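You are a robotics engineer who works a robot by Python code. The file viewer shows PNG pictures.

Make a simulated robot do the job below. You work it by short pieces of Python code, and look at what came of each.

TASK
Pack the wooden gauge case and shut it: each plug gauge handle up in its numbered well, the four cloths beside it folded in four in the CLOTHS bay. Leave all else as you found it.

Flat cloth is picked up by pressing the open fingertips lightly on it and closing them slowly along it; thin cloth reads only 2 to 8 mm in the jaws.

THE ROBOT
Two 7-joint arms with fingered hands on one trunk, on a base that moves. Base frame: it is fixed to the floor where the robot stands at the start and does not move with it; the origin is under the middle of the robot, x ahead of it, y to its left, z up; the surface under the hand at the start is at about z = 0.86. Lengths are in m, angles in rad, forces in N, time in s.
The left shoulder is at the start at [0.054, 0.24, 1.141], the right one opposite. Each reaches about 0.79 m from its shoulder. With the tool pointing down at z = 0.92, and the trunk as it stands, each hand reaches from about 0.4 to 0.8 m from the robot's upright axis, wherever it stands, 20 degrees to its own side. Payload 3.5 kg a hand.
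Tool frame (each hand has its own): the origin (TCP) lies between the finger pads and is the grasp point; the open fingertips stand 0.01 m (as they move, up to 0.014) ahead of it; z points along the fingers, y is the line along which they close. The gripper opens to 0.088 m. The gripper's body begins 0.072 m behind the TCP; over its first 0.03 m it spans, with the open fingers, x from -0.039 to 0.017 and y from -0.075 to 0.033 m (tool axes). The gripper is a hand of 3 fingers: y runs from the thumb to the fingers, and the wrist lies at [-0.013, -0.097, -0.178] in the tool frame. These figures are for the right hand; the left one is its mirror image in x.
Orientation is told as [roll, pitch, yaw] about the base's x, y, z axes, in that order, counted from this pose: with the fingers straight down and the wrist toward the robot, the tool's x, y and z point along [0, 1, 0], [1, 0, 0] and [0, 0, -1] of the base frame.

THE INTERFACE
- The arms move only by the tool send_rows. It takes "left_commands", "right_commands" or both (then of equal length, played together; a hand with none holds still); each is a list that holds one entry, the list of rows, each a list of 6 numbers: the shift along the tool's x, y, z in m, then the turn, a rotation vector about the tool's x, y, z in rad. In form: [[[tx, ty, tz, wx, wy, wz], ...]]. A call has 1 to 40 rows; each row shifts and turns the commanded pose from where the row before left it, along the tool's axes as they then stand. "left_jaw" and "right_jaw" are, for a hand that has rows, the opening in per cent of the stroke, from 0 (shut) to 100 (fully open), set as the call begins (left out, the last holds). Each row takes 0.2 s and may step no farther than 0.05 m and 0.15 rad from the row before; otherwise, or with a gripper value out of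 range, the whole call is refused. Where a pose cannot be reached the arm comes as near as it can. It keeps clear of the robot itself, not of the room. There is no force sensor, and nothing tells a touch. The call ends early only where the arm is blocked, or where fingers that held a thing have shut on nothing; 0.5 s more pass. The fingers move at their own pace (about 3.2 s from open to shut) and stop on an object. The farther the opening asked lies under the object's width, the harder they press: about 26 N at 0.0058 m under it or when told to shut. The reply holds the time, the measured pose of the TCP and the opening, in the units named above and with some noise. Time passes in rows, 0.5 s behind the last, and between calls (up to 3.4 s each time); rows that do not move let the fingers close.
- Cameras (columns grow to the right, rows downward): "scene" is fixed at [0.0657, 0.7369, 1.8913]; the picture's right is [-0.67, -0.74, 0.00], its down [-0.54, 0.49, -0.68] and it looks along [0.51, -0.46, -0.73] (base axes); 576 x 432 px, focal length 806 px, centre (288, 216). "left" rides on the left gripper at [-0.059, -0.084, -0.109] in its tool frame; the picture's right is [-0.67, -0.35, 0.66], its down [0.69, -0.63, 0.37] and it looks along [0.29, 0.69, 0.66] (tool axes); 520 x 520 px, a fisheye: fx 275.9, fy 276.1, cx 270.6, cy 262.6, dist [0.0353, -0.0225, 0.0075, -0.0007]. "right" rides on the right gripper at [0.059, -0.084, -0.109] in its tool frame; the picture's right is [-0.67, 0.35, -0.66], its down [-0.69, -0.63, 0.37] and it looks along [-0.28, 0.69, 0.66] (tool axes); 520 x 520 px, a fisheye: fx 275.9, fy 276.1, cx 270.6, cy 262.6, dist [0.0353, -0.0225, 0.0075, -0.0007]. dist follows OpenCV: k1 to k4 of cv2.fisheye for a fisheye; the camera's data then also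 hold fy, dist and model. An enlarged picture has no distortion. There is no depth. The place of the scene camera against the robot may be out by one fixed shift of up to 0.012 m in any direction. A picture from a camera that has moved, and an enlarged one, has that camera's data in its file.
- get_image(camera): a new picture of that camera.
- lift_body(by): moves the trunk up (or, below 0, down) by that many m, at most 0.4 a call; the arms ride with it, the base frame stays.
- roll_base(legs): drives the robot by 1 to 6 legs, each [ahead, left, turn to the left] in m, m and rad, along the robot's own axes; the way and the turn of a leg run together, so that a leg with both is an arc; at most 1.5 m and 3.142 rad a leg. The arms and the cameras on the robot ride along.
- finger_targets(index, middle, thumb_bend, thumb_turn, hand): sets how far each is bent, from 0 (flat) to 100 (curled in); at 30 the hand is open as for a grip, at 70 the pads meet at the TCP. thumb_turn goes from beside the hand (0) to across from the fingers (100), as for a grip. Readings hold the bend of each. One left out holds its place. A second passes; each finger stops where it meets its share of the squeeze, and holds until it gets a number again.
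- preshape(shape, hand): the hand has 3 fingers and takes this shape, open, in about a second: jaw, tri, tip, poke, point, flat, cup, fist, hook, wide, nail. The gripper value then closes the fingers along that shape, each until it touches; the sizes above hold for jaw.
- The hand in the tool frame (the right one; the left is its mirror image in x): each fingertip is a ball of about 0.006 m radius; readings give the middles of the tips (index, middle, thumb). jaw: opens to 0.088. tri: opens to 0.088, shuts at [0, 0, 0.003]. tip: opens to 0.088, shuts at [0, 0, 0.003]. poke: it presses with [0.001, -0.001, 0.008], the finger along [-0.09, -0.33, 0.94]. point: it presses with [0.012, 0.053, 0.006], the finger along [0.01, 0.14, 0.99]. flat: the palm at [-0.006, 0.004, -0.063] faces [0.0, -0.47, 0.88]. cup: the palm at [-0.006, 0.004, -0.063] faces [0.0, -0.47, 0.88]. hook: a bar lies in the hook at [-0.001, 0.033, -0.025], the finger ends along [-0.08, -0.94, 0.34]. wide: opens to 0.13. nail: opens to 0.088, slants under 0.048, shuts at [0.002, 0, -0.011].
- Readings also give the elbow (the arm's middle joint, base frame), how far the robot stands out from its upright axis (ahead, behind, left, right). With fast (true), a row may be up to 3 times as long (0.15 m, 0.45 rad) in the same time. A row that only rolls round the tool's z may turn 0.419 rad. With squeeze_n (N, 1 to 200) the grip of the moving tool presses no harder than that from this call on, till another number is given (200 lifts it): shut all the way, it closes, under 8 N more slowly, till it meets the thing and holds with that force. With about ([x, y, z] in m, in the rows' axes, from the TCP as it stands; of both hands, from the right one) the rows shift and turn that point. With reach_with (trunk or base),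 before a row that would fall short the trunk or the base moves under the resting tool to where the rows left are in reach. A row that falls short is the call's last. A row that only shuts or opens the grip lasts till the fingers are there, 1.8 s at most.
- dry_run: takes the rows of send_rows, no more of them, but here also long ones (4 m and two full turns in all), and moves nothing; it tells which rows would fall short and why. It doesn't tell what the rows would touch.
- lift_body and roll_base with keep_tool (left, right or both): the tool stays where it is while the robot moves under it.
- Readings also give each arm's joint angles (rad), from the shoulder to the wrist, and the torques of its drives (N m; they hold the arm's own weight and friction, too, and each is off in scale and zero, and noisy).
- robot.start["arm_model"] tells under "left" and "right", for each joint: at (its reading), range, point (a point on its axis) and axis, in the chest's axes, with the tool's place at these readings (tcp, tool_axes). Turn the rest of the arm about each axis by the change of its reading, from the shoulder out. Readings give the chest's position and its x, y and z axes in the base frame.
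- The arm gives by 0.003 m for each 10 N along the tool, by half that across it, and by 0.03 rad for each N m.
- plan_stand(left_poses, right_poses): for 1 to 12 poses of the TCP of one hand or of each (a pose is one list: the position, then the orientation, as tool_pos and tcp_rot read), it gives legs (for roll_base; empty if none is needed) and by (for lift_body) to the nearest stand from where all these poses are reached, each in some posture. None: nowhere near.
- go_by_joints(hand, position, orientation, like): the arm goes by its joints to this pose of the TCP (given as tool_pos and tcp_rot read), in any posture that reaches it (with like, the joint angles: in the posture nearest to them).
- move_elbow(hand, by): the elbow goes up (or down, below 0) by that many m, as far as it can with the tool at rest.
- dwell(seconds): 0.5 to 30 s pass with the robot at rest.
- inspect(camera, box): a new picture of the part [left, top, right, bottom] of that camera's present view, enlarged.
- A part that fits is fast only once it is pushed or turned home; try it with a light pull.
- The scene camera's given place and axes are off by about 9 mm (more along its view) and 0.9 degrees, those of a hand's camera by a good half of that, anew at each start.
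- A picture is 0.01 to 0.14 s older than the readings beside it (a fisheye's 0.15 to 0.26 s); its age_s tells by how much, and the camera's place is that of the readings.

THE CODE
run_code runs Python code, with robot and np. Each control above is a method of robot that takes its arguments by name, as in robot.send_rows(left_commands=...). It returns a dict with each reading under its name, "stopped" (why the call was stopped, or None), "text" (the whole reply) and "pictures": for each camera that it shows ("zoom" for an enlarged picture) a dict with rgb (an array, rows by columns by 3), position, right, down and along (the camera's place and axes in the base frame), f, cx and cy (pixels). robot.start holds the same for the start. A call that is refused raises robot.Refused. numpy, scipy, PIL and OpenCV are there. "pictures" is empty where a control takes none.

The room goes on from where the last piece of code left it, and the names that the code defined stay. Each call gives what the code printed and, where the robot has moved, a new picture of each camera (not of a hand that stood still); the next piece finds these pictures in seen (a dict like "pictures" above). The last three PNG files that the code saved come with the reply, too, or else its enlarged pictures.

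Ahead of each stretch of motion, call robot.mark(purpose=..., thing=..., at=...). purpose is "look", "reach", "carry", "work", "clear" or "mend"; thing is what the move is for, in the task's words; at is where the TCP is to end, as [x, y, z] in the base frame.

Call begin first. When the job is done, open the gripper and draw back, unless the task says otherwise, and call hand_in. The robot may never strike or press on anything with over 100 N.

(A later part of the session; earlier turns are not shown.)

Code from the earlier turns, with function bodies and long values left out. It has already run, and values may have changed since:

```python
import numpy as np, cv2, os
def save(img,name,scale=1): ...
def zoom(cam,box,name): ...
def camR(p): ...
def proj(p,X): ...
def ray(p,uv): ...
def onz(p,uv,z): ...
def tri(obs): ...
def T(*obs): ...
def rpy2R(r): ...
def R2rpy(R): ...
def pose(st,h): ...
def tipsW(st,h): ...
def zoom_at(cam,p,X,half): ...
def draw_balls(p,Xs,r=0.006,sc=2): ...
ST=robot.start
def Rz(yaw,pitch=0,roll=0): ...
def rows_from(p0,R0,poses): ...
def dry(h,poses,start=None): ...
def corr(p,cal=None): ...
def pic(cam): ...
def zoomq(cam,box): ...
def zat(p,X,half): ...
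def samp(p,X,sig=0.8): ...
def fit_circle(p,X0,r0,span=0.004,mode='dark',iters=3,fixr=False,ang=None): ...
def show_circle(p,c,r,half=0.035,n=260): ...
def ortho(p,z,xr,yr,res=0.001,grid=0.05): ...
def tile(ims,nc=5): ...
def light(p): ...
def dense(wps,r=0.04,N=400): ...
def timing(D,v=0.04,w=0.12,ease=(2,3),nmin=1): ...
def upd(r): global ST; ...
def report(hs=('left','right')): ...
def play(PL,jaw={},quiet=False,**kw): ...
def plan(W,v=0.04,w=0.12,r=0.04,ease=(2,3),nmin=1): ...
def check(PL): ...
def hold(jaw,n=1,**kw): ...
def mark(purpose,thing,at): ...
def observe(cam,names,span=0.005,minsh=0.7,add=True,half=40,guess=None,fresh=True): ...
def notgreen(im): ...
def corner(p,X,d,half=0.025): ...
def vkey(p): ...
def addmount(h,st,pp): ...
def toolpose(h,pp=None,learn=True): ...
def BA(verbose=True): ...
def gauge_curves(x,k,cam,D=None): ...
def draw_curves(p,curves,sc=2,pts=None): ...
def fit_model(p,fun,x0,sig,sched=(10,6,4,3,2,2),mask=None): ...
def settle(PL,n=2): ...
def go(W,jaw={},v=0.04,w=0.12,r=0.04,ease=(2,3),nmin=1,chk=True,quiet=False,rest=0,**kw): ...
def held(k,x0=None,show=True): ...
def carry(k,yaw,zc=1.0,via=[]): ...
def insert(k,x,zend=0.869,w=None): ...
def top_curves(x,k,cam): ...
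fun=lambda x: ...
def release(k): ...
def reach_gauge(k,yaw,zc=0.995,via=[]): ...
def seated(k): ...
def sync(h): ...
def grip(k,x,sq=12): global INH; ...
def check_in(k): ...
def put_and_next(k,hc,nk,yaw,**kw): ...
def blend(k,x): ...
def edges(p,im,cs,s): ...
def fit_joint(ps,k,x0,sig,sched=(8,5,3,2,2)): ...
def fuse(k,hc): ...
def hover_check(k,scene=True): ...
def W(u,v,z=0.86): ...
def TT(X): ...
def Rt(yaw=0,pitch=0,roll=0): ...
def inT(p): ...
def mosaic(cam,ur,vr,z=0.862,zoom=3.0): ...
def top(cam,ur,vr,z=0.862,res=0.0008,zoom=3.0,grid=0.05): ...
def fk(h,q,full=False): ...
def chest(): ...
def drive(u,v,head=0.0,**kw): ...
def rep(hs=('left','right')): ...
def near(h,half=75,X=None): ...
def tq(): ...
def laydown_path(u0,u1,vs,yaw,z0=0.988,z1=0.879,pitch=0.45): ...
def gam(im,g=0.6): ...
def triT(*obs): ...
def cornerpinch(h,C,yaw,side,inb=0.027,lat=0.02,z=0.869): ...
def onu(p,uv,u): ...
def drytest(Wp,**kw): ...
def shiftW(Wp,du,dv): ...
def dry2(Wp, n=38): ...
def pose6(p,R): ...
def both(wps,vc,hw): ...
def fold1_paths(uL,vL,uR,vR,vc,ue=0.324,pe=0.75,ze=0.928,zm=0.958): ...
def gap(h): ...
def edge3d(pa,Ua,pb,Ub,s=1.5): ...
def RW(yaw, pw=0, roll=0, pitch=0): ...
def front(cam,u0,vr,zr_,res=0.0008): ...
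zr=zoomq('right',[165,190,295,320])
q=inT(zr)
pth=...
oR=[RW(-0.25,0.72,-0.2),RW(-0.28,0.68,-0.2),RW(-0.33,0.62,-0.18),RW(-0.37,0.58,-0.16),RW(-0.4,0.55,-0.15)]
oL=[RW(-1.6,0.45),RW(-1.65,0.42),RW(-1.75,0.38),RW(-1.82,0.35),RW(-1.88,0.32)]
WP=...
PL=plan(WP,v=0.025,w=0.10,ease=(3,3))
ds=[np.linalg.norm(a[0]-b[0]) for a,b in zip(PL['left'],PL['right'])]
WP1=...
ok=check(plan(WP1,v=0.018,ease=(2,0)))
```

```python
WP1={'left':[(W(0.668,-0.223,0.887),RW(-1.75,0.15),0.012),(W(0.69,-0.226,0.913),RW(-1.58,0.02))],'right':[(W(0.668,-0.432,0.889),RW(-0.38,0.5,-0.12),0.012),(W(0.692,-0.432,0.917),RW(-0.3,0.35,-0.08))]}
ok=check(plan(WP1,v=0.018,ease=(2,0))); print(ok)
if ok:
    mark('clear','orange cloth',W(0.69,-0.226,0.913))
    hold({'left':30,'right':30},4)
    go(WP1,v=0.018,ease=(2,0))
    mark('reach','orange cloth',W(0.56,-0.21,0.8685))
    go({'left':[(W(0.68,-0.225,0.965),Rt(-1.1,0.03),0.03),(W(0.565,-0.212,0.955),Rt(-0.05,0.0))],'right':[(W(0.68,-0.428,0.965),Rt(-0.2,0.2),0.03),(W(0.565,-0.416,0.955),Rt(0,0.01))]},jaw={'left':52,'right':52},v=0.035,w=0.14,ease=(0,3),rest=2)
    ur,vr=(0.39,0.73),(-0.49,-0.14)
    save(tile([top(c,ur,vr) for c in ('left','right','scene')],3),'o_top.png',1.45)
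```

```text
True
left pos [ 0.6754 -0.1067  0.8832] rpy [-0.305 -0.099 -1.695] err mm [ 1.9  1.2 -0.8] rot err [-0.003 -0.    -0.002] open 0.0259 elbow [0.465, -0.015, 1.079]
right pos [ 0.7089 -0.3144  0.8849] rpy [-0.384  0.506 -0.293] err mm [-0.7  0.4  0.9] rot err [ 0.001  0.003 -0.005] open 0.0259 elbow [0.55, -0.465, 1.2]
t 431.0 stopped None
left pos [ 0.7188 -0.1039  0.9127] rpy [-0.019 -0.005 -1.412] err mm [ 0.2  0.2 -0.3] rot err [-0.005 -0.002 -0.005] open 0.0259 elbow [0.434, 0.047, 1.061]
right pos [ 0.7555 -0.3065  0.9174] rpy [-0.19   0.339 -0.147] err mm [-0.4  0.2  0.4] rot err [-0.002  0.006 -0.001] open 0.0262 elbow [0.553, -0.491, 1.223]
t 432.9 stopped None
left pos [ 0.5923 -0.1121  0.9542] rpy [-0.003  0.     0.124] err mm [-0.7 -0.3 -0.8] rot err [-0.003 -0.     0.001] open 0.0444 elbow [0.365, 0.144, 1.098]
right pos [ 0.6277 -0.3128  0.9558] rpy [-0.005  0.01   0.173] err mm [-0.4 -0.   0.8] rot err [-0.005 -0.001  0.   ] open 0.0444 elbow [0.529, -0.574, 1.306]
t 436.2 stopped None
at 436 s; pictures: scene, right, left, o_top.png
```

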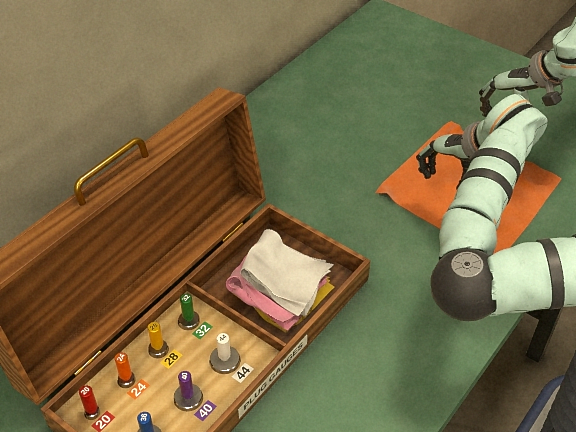

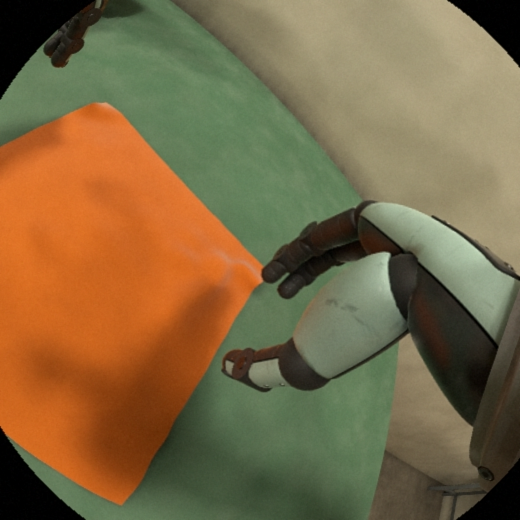

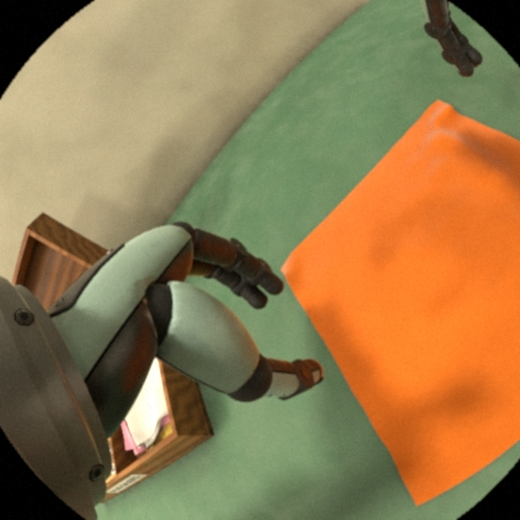

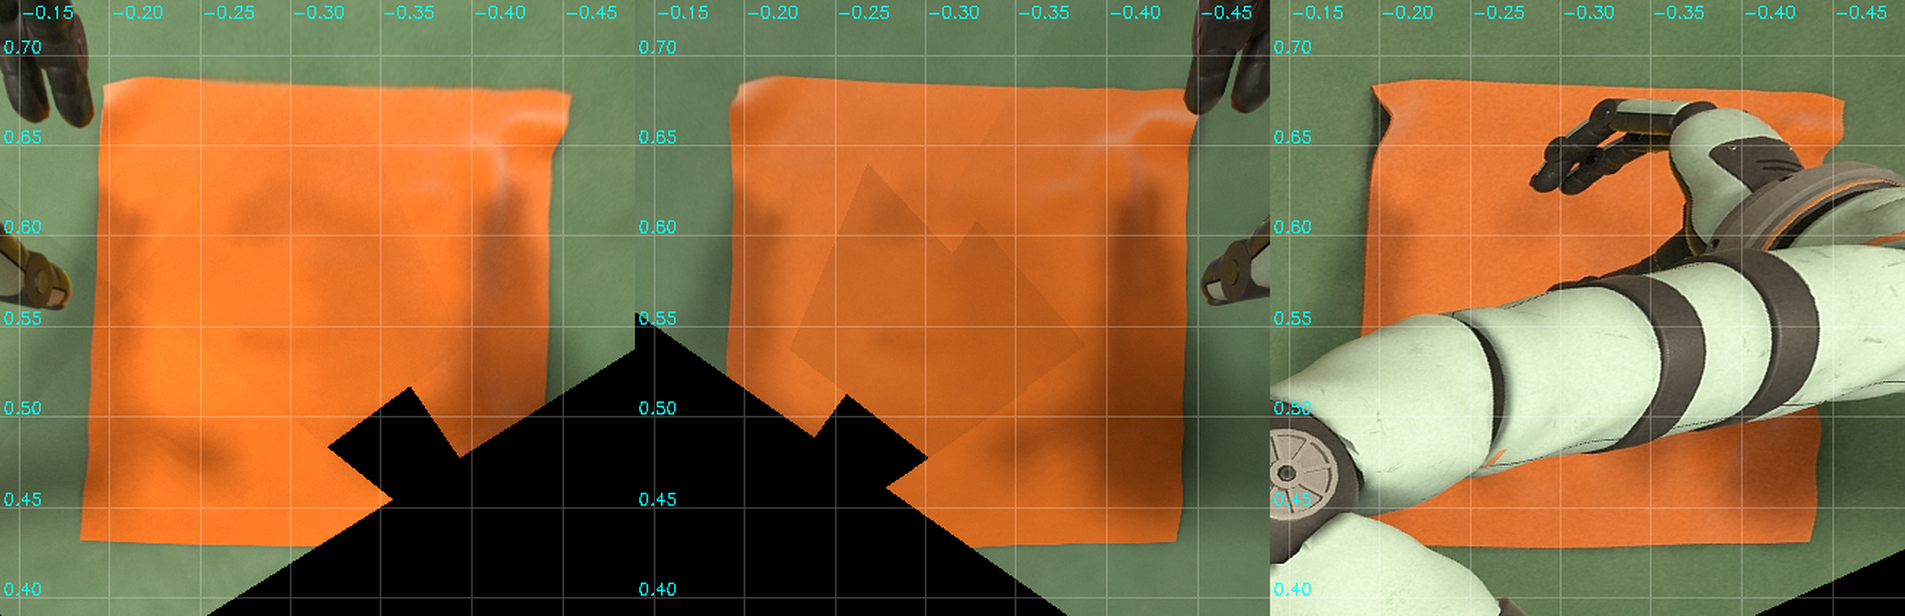

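```python
go({'left':[(W(0.560,-0.216,0.90),Rt(-0.02,0.005),0.015),(W(0.560,-0.216,0.8688),Rt(-0.02,0.005))],'right':[(W(0.558,-0.417,0.90),Rt(-0.02,0.01),0.015),(W(0.558,-0.417,0.868),Rt(-0.02,0.01))]},jaw={'left':48,'right':48},v=0.025,ease=(1,3))
hold({'left':0,'right':0},9,squeeze_n=7)
print(gap('left'),gap('right'))
save(tile([near('left',80)['rgb'],near('right',80)['rgb']],2),'o_z.png',1.4)
```

```text
left pos [ 0.5888 -0.1167  0.8702] rpy [-0.003  0.002  0.148] err mm [ 0.  -0.1  1.4] rot err [-0.003 -0.003 -0.005] open 0.0418 elbow [0.353, 0.134, 1.044]
right pos [ 0.6216 -0.3147  0.8707] rpy [-0.002  0.005  0.157] err mm [0.3 0.3 2.7] rot err [-0.001 -0.005  0.004] open 0.042 elbow [0.553, -0.55, 1.248]
t 437.6 stopped None
left pos [ 0.588  -0.1173  0.8711] rpy [-0.003  0.002  0.147] err mm [-0.8 -0.7  2.3] rot err [-0.003 -0.003 -0.006] open 0.0 elbow [0.353, 0.134, 1.044]
right pos [ 0.6209 -0.3143  0.8721] rpy [0.    0.005 0.157] err mm [-0.4  0.7  4.1] rot err [ 0.001 -0.005  0.004] open 0.0 elbow [0.553, -0.551, 1.248]
t 441.6 stopped None
0.011 0.0113
at 442 s; pictures: scene, right, left, o_z.png
```

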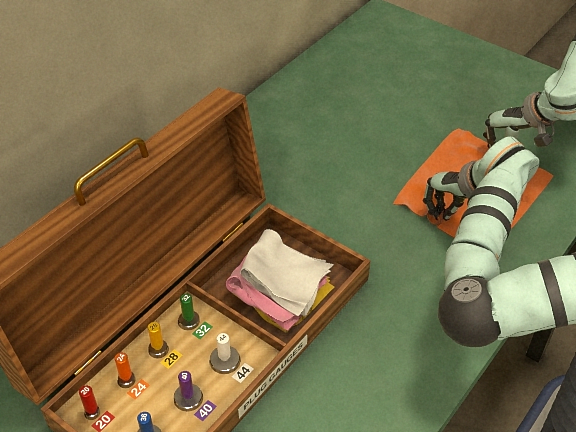

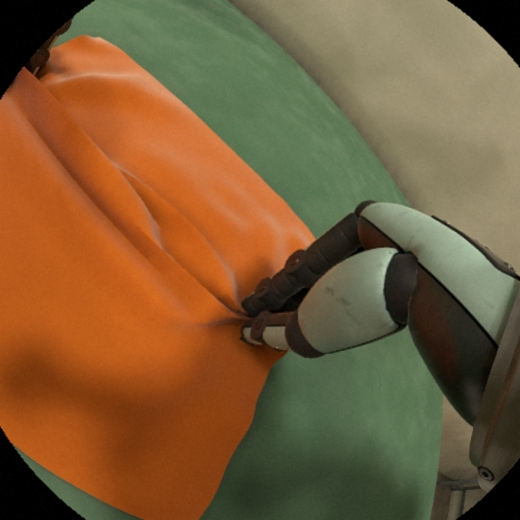

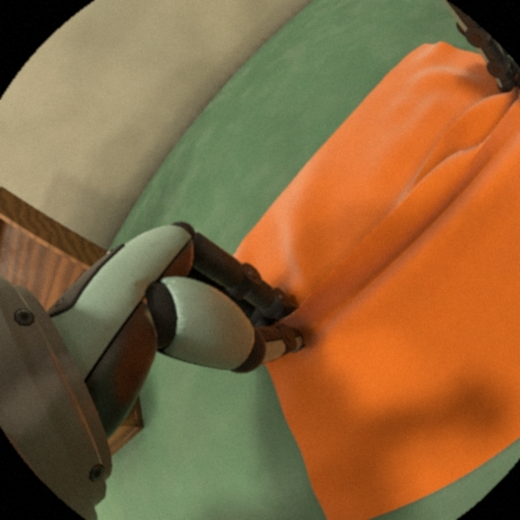

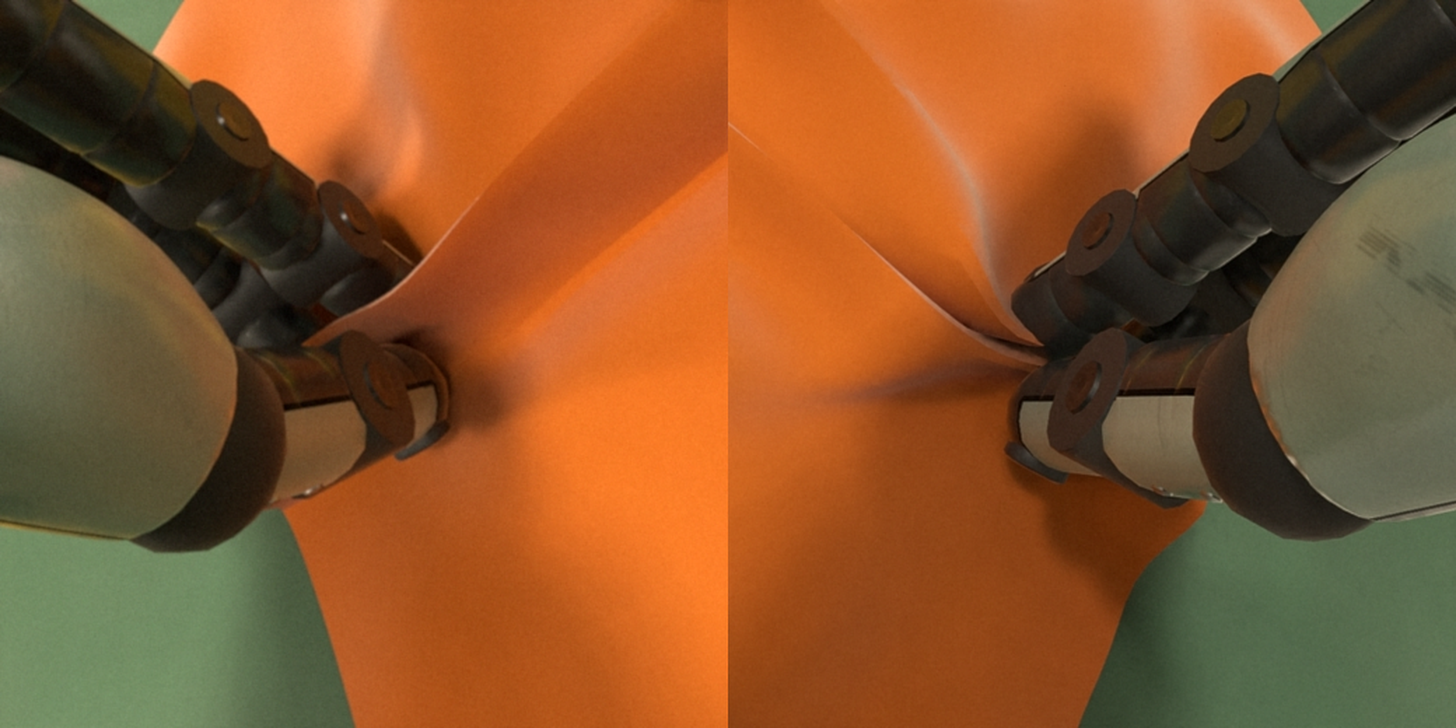

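```python
vc=-0.345; hw=0.1012
mark('work','orange cloth',W(0.575,vc+hw,0.879))
go({'left':[(W(0.56,-0.216,0.95),Rt(-0.01,0.03),0.03),(W(0.535,-0.222,1.0),Rt(0,0.18))],'right':[(W(0.558,-0.4175,0.95),Rt(-0.01,0.03),0.03),(W(0.535,-0.424,1.0),Rt(0,0.18))]},v=0.025,ease=(3,1),squeeze_n=9)
print(gap('left'),gap('right'))
save(tile([near('left',200)['rgb'],near('right',200)['rgb']],2),'o_lift.png',1.3)
```

```text
left pos [ 0.564  -0.1268  0.9997] rpy [-0.003  0.178  0.171] err mm [-1.2  0.  -0.3] rot err [-0.003 -0.002 -0.001] open 0.0 elbow [0.383, 0.135, 1.149]
right pos [ 0.5994 -0.3258  1.0009] rpy [0.    0.178 0.169] err mm [-0.5  0.   0.9] rot err [ 0.    -0.002 -0.004] open 0.0 elbow [0.51, -0.602, 1.332]
t 443.7 stopped None
0.0094 0.0099
at 444 s; pictures: scene, right, left, o_lift.png
```

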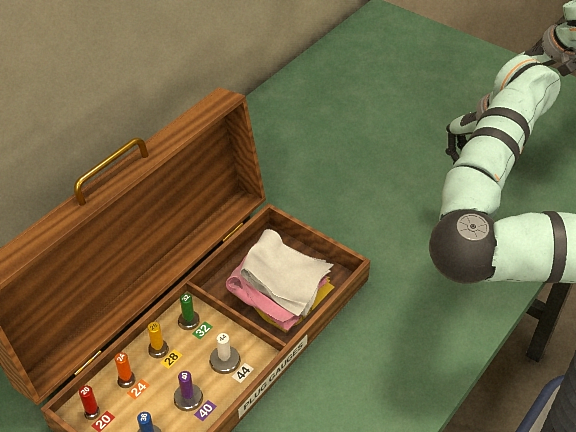

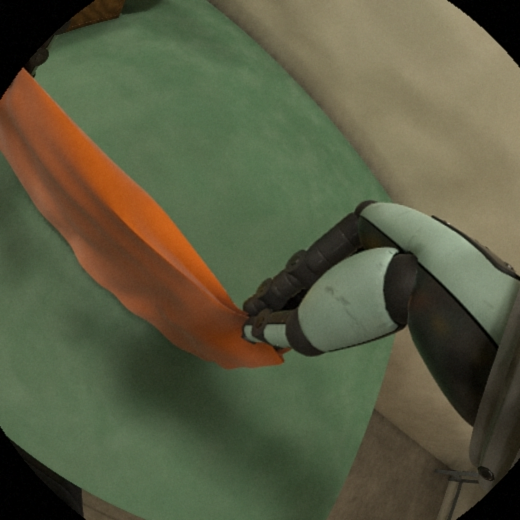

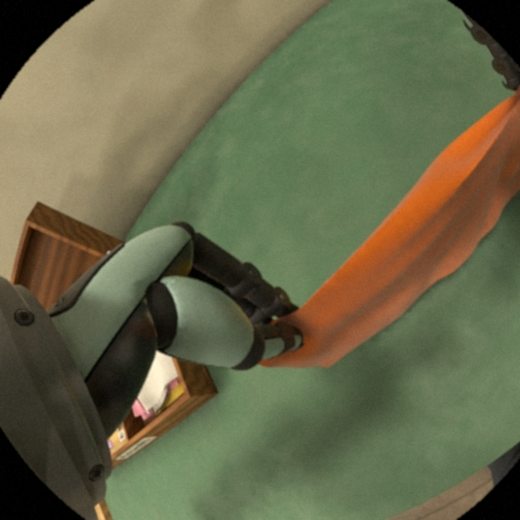

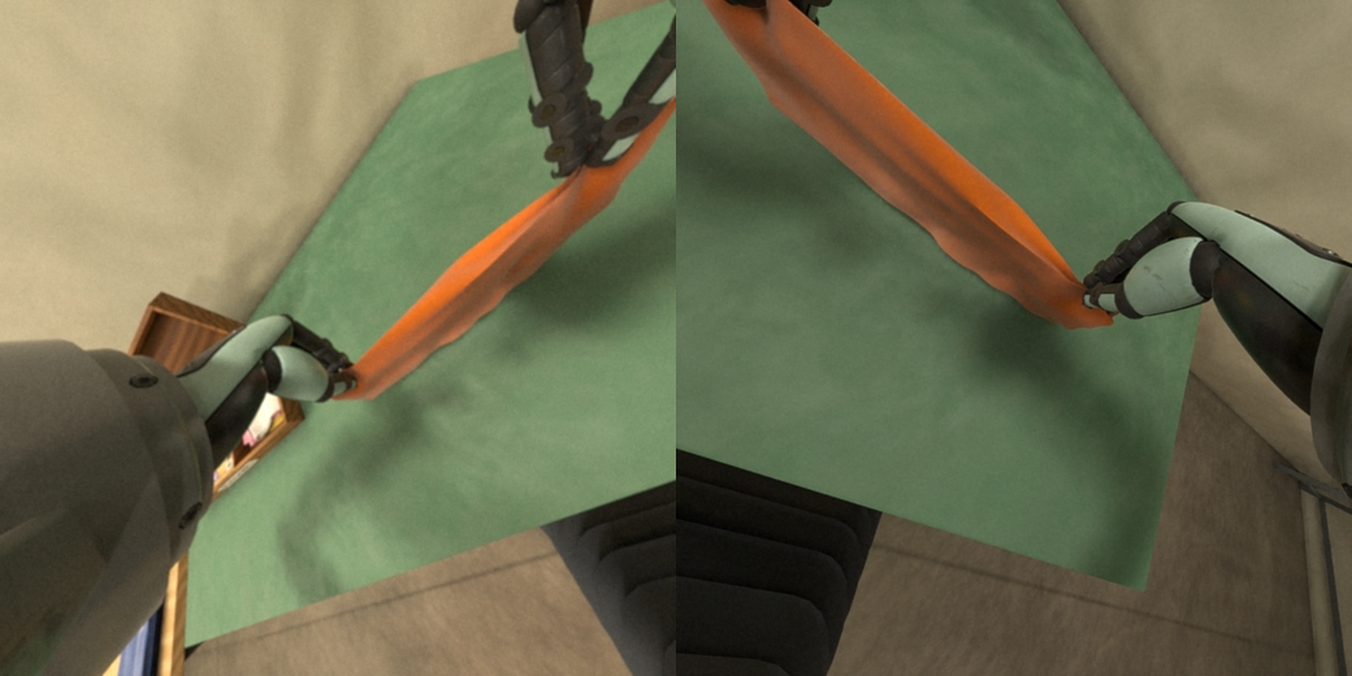

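```python
hw=0.1028
PL1=plan(both([(0.43,1.0,0.46,0.06),(0.333,0.958,0.75,0.02),(0.324,0.928,0.75)],vc,hw),v=0.035,ease=(1,3))
ok=check(PL1); print(ok)
if ok:
    play(settle(PL1,1))
    print(gap('left'),gap('right'))
    e1=tile([near('left',200)['rgb'],near('right',200)['rgb']],2)
    go(both([(0.37,0.925,0.68,0.03),(0.44,0.908,0.55,0.04),(0.52,0.888,0.45,0.03),(0.575,0.8795,0.38)],vc,hw),v=0.025,ease=(2,3),rest=1)
    rep()
    ur,vr=(0.40,0.64),(vc-0.17,vc+0.17)
    a=top('left',ur,vr,res=0.0006); b=top('right',ur,vr,res=0.0006)
    save(e1,'o_edge.png'); save(tile([a,b],2),'o_top.png',1.6)
```

```text
True
left pos [ 0.3603 -0.1834  0.9281] rpy [-0.007  0.749  0.173] err mm [-0.5 -0.4  0.1] rot err [-0.005 -0.002  0.005] open 0.0 elbow [0.391, 0.125, 1.117]
right pos [ 0.3956 -0.3853  0.9289] rpy [0.003 0.751 0.173] err mm [-0.5  0.2  0.9] rot err [ 0.002  0.001 -0.002] open 0.0 elbow [0.533, -0.615, 1.284]
t 447.2 stopped None
0.0094 0.0097
left pos [ 0.6068 -0.1408  0.879 ] rpy [-0.003  0.382  0.173] err mm [-1.3 -1.  -0.5] rot err [-0.003  0.001  0.002] open 0.0 elbow [0.403, 0.095, 1.064]
right pos [ 0.6426 -0.3424  0.8805] rpy [0.002 0.381 0.171] err mm [-0.8 -0.   1. ] rot err [ 0.002  0.001 -0.002] open 0.0 elbow [0.551, -0.586, 1.25]
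t 450.6 stopped None
left T [ 0.5736 -0.2429  0.879 ] cmd [ 0.575  -0.2422  0.8795] rpy [-0.003  0.382  0.   ] open 0.0 elbowT [0.41 0.02 1.06] q [1.18, 0.798, -1.005, 1.822, 1.653, -1.899, 1.787]
right T [ 0.5742 -0.4477  0.8805] cmd [ 0.575  -0.4478  0.8795] rpy [ 0.002  0.381 -0.002] open 0.0 elbowT [ 0.44 -0.67  1.25] q [1.957, 0.778, -2.012, 1.794, -1.916, 1.007, -1.967]
at 451 s; pictures: scene, right, left, o_edge.png, o_top.png
```

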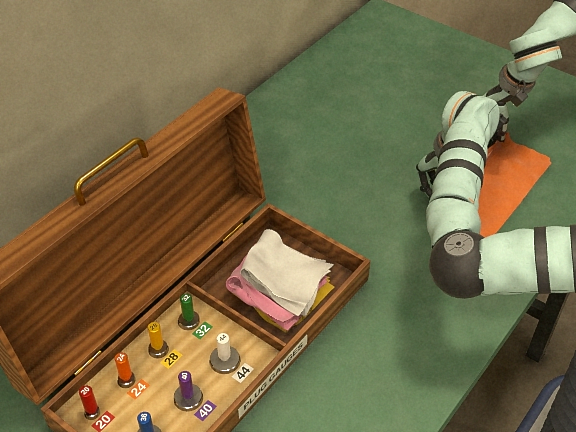

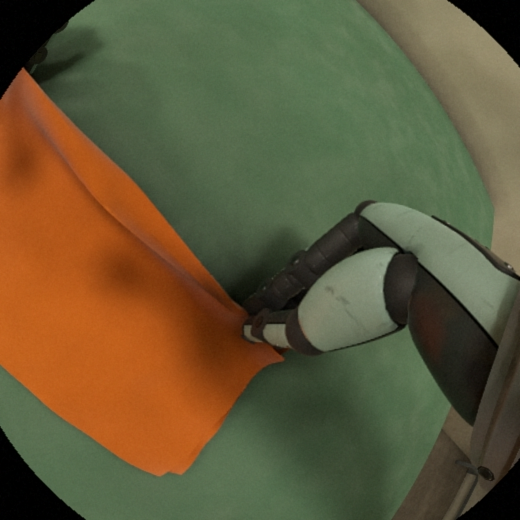

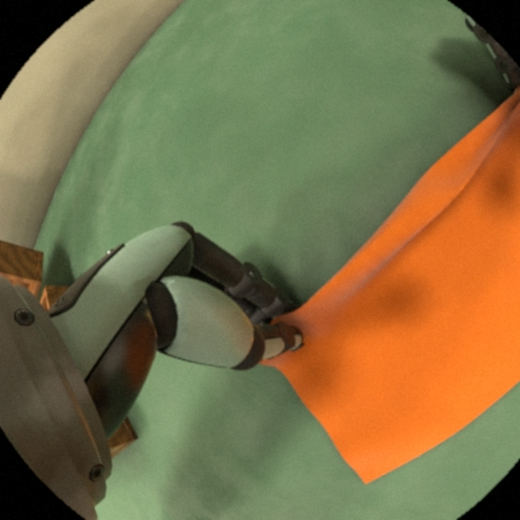

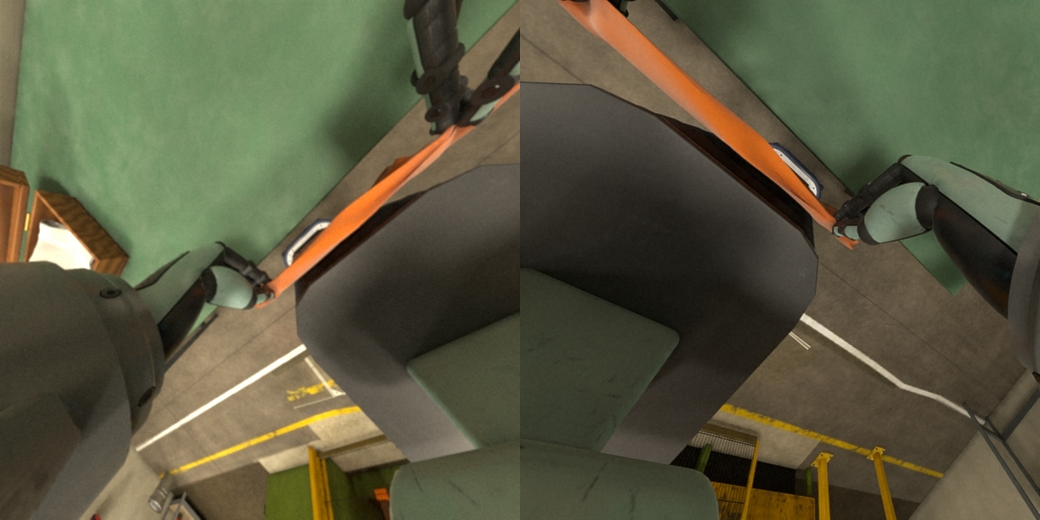

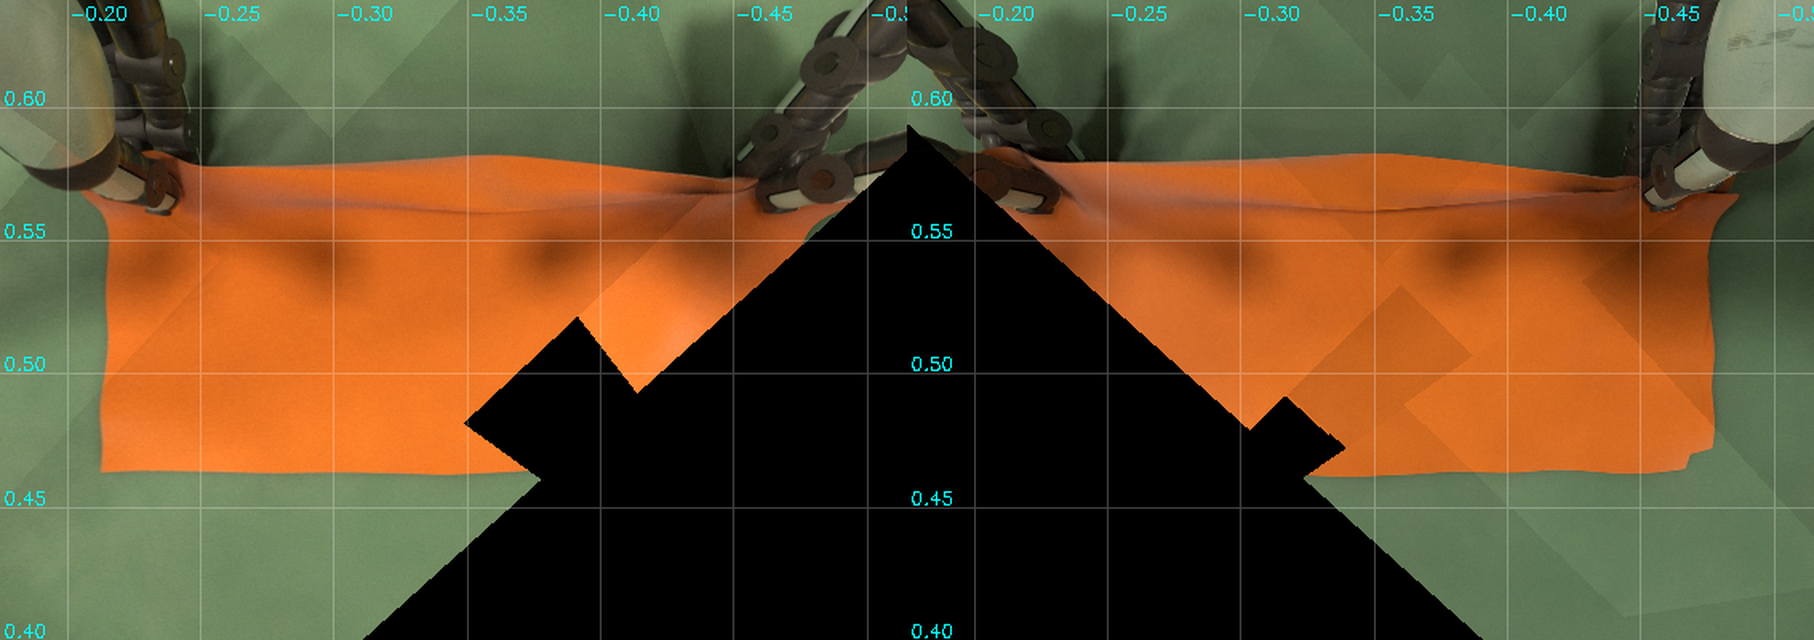

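```python
mark('clear','orange cloth',W(0.612,vc+hw,0.925))
hold({'left':34,'right':34},4)
go(both([(0.588,0.895,0.38,0.01),(0.612,0.925,0.3)],vc,hw),v=0.018,ease=(2,0))
mark('reach','orange cloth',W(0.525,vc,0.8685))
go({'left':[(W(0.60,vc+0.09,0.955),Rt(-0.4,0.15),0.03),(W(0.53,vc+0.01,0.95),Rt(-1.45,0.0))],'right':[(W(0.62,-0.49,0.965),Rt(0.15,0.15),0.03),(W(0.56,-0.595,0.99),Rt(0.5,0.0))]},jaw={'left':56,'right':100},v=0.035,w=0.14,ease=(0,3),rest=2)
rep()
ur,vr=(0.42,0.66),(vc-0.17,vc+0.17)
a=top('left',ur,vr,res=0.0006); b=top('right',ur,vr,res=0.0006)
save(tile([a,b],2),'o_top.png',1.6)
```

```text
left pos [ 0.607  -0.14    0.8786] rpy [-0.002  0.382  0.173] err mm [-1.1 -0.2 -0.9] rot err [-0.002  0.002  0.001] open 0.0305 elbow [0.403, 0.095, 1.064]
right pos [ 0.643  -0.3426  0.8801] rpy [0.002 0.379 0.171] err mm [-0.4 -0.2  0.6] rot err [ 0.002 -0.001 -0.002] open 0.0302 elbow [0.551, -0.585, 1.25]
t 452.3 stopped None
left pos [ 0.6443 -0.1335  0.9246] rpy [-0.005  0.3    0.173] err mm [-0.2 -0.  -0.4] rot err [-0.005 -0.001  0.002] open 0.0305 elbow [0.415, 0.089, 1.084]
right pos [ 0.6794 -0.3366  0.9262] rpy [0.    0.298 0.171] err mm [-0.4 -0.6  1.2] rot err [ 0.    -0.002 -0.002] open 0.0302 elbow [0.543, -0.587, 1.271]
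t 453.7 stopped None
left pos [ 0.5787 -0.2388  0.9497] rpy [-0.002 -0.002 -1.279] err mm [-1.   0.2 -0.3] rot err [-0.002  0.001 -0.002] open 0.048 elbow [0.402, 0.075, 1.027]
right pos [ 0.6531 -0.4898  0.9908] rpy [ 0.    -0.002  0.67 ] err mm [-0.8  0.2  0.8] rot err [ 0.001 -0.002 -0.003] open 0.0809 elbow [0.428, -0.774, 1.287]
t 457.6 stopped None
left T [ 0.5291 -0.3346  0.9497] cmd [ 0.53  -0.335  0.95 ] rpy [-0.002 -0.002 -1.452] open 0.048 elbowT [0.41 0.   1.03] q [1.073, 0.677, -0.712, 1.918, 1.841, -1.6, 0.251]
right T [ 0.5593 -0.5947  0.9908] cmd [ 0.56  -0.595  0.99 ] rpy [ 0.    -0.002  0.497] open 0.0809 elbowT [ 0.29 -0.84  1.29] q [2.176, 1.539, -2.162, 2.19, -1.951, 0.653, -2.618]
at 458 s; pictures: scene, right, left, o_top.png
```

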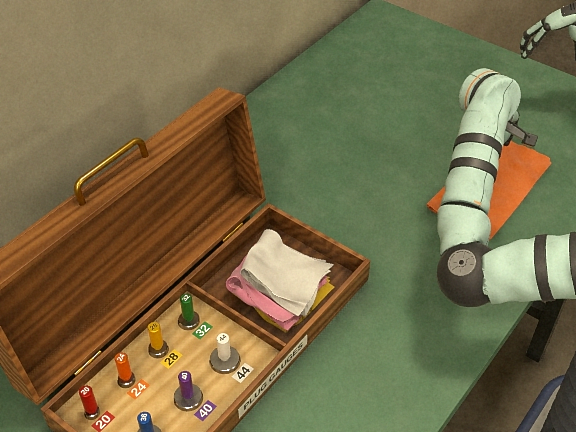

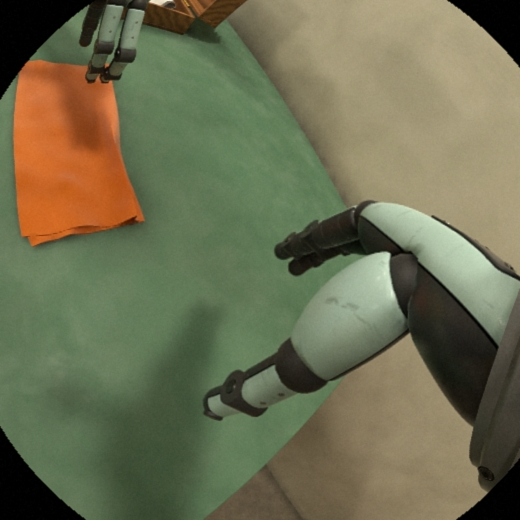

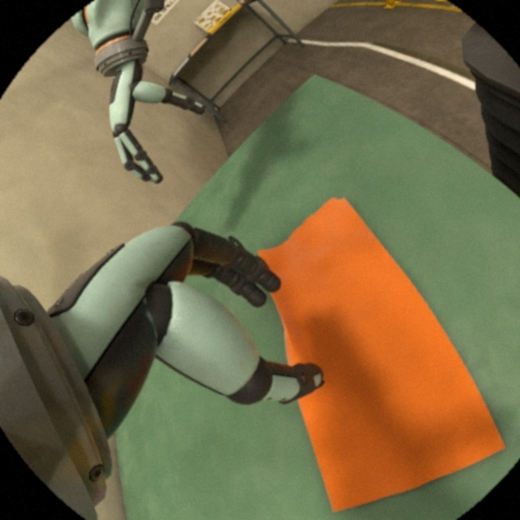

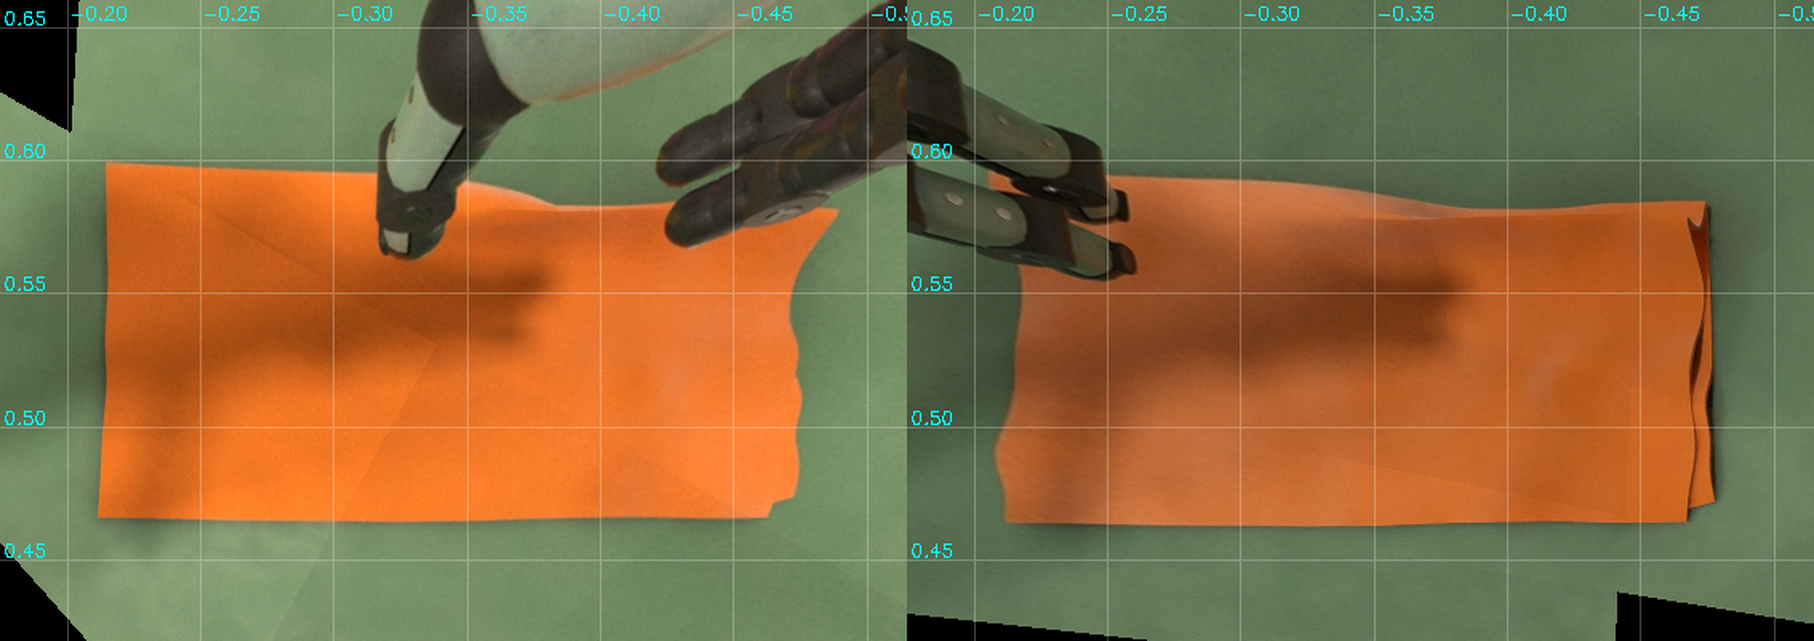

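```python
Pp=W(0.527,-0.346,0.8685)
go({'left':[(W(0.527,-0.346,0.905),Rt(-1.58),0.015),(Pp,Rt(-1.58))]},v=0.03,ease=(1,3))
hold({'left':0},10,squeeze_n=7)
print(gap('left'),ST['left_fingertips'])
mark('carry','orange cloth',W(0.735,0.095,0.93))
go({'left':[(W(0.527,-0.346,1.005),Rt(-1.58))]},v=0.025,ease=(3,2),squeeze_n=10)
print(gap('left'))
r_=pic('right'); s_=pic('scene')
save(tile([zat(s_,W(0.525,-0.346,0.93),50)['rgb'],near('left',130)['rgb'],zat(r_,W(0.525,-0.346,0.93),75)['rgb']],3),'o_lift.png',1.1)
```

```text
left pos [ 0.578  -0.2505  0.8702] rpy [ 0.004 -0.004 -1.409] err mm [-0.6 -0.2  1.7] rot err [-0.003 -0.005 -0.002] open 0.048 elbow [0.383, 0.052, 0.978]
t 461.8 stopped None
left pos [ 0.5779 -0.2498  0.8704] rpy [ 0.004  0.002 -1.407] err mm [-0.7  0.5  1.9] rot err [ 0.003 -0.004  0.   ] open 0.0 elbow [0.384, 0.052, 0.978]
t 466.6 stopped None
0.0129 [[-0.0055, 0.0004, 0.0024], [0.0097, -0.0001, 0.0031], [-0.0008, -0.0127, 0.0034]]
left pos [ 0.578  -0.2504  1.0044] rpy [ 0.004  0.    -1.407] err mm [-0.6 -0.1 -0.6] rot err [ 0.001 -0.004  0.   ] open 0.0 elbow [0.425, 0.065, 1.067]
t 468.7 stopped None
0.0123
at 469 s; pictures: scene, left, o_lift.png
```

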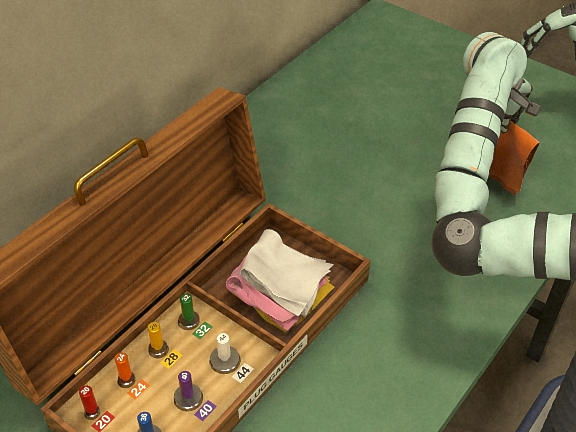

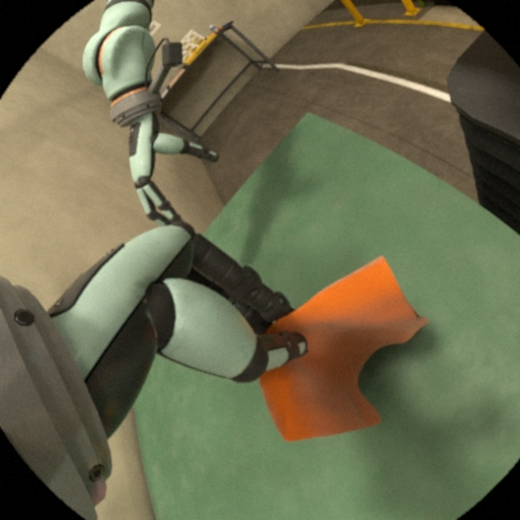

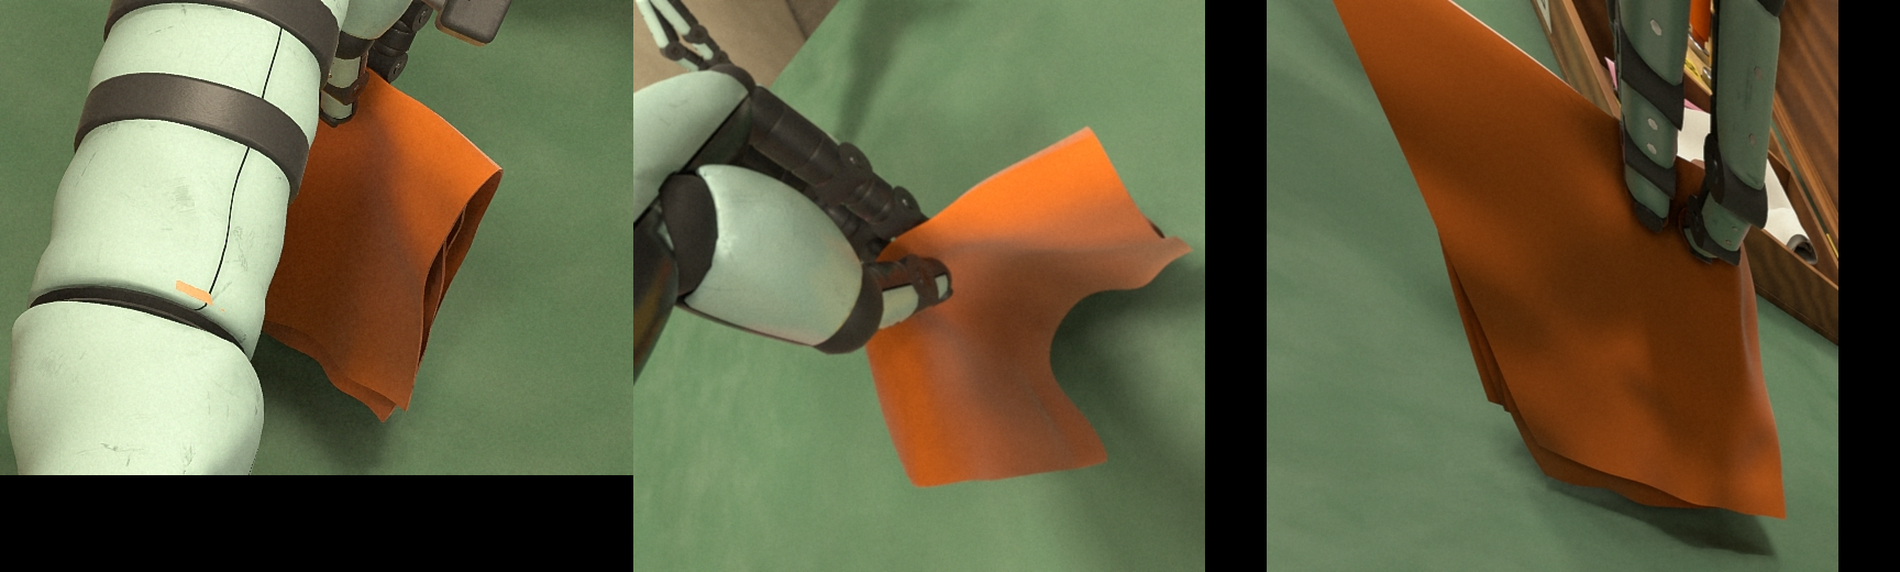

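```python
vb=0.093
go({'left':[(W(0.485,-0.10,1.006),Rt(-0.5),0.08),(W(0.51,vb,0.998),Rt(0),0.03),(W(0.585,vb,0.99),Rt(0,0.05))]},v=0.04,w=0.14,ease=(2,2))
l_=pic('left'); s_=pic('scene')
zl=zat(l_,W(0.67,0.09,0.905),130); zs=zat(s_,W(0.65,0.09,0.91),65)
save(tile([zs['rgb'],zl['rgb']],2),'o_wall.png',1.5)
for ue,pe in [(0.735,0.38),(0.742,0.35),(0.75,0.3)]:
    dry2({'left':[(W(0.64,vb,0.975),Rt(0,0.3)),(W(0.69,vb,0.953),Rt(0,0.46)),(W(ue,vb,0.93),Rt(0,pe))]},n=12)
```

```text
left pos [0.56   0.1931 0.9883] rpy [0.    0.052 0.167] err mm [-0.3  1.  -1.7] rot err [-0.     0.002 -0.006] open 0.0 elbow [0.185, 0.213, 1.132]
t 475.2 stopped None
per 4 | every row is in reach
per 4 | left hand would fall short: row 12 (row 12: the arm is stretched; short by 0.004 m and 0.0 rad; the last pose is in reach with the trunk moved by -0.15 m; with reach_with the robot looks for a place from which the rows are in reach)
per 4 | every row is in reach
at 476 s; pictures: scene, left, o_wall.png
```

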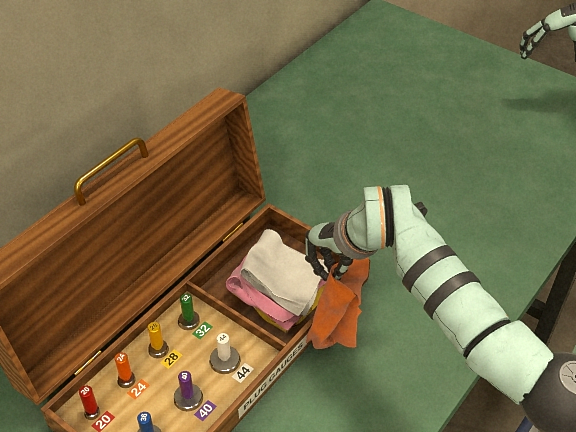

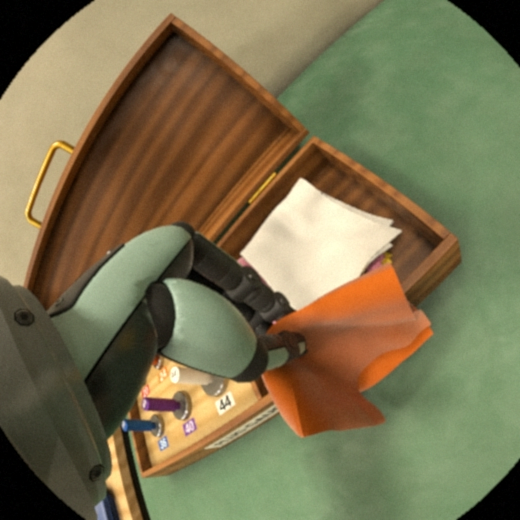

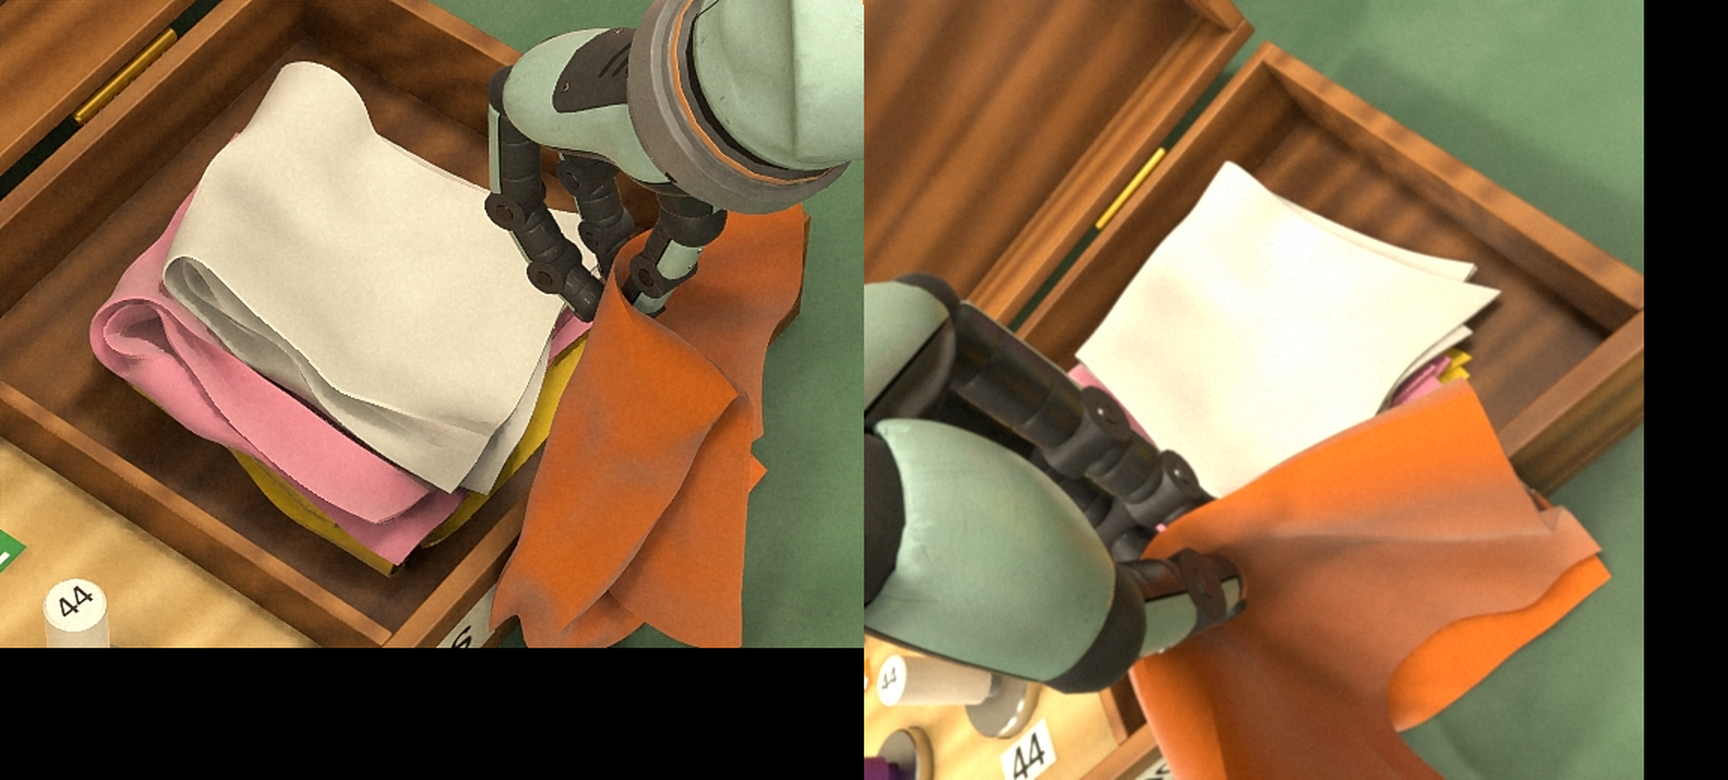

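```python
print('ridge left',triT((zs,(738,395),1.5),(l_,(302,437),1)))
print('ridge right',triT((zs,(803,205),1.5),(l_,(390,263),1)))
print('thumb flap left bottom',triT((zs,(765,470),1.5),(l_,(433,333),1)))
print('white crease R',triT((zs,(300,62),1.5),(zl,(1226-864,161),1.5)))
print('white crease L',triT((zs,(178,257),1.5),(zl,(1076-864,356),1.5)))
zl2=zoomq('left',[250,250,450,450]); zs2=zoomq('scene',[290,245,400,360]); r_=pic('right'); zr=zat(r_,W(0.57,0.09,0.94),44)
save(tile([zs2['rgb'],zl2['rgb'],zr['rgb']],3),'o_z.png',1.12)
```

```text
ridge left (array([0.528, 0.111, 0.993]), array([0.2, 0.2]))
ridge right (array([0.563, 0.031, 0.985]), array([6.9, 6.9]))
thumb flap left bottom (array([0.554, 0.041, 0.862]), array([0.4, 0.4]))
white crease R (array([0.751, 0.03 , 0.912]), array([0.1, 0.1]))
white crease L (array([0.72 , 0.129, 0.928]), array([0.2, 0.2]))
at 478 s; pictures: o_z.png
```

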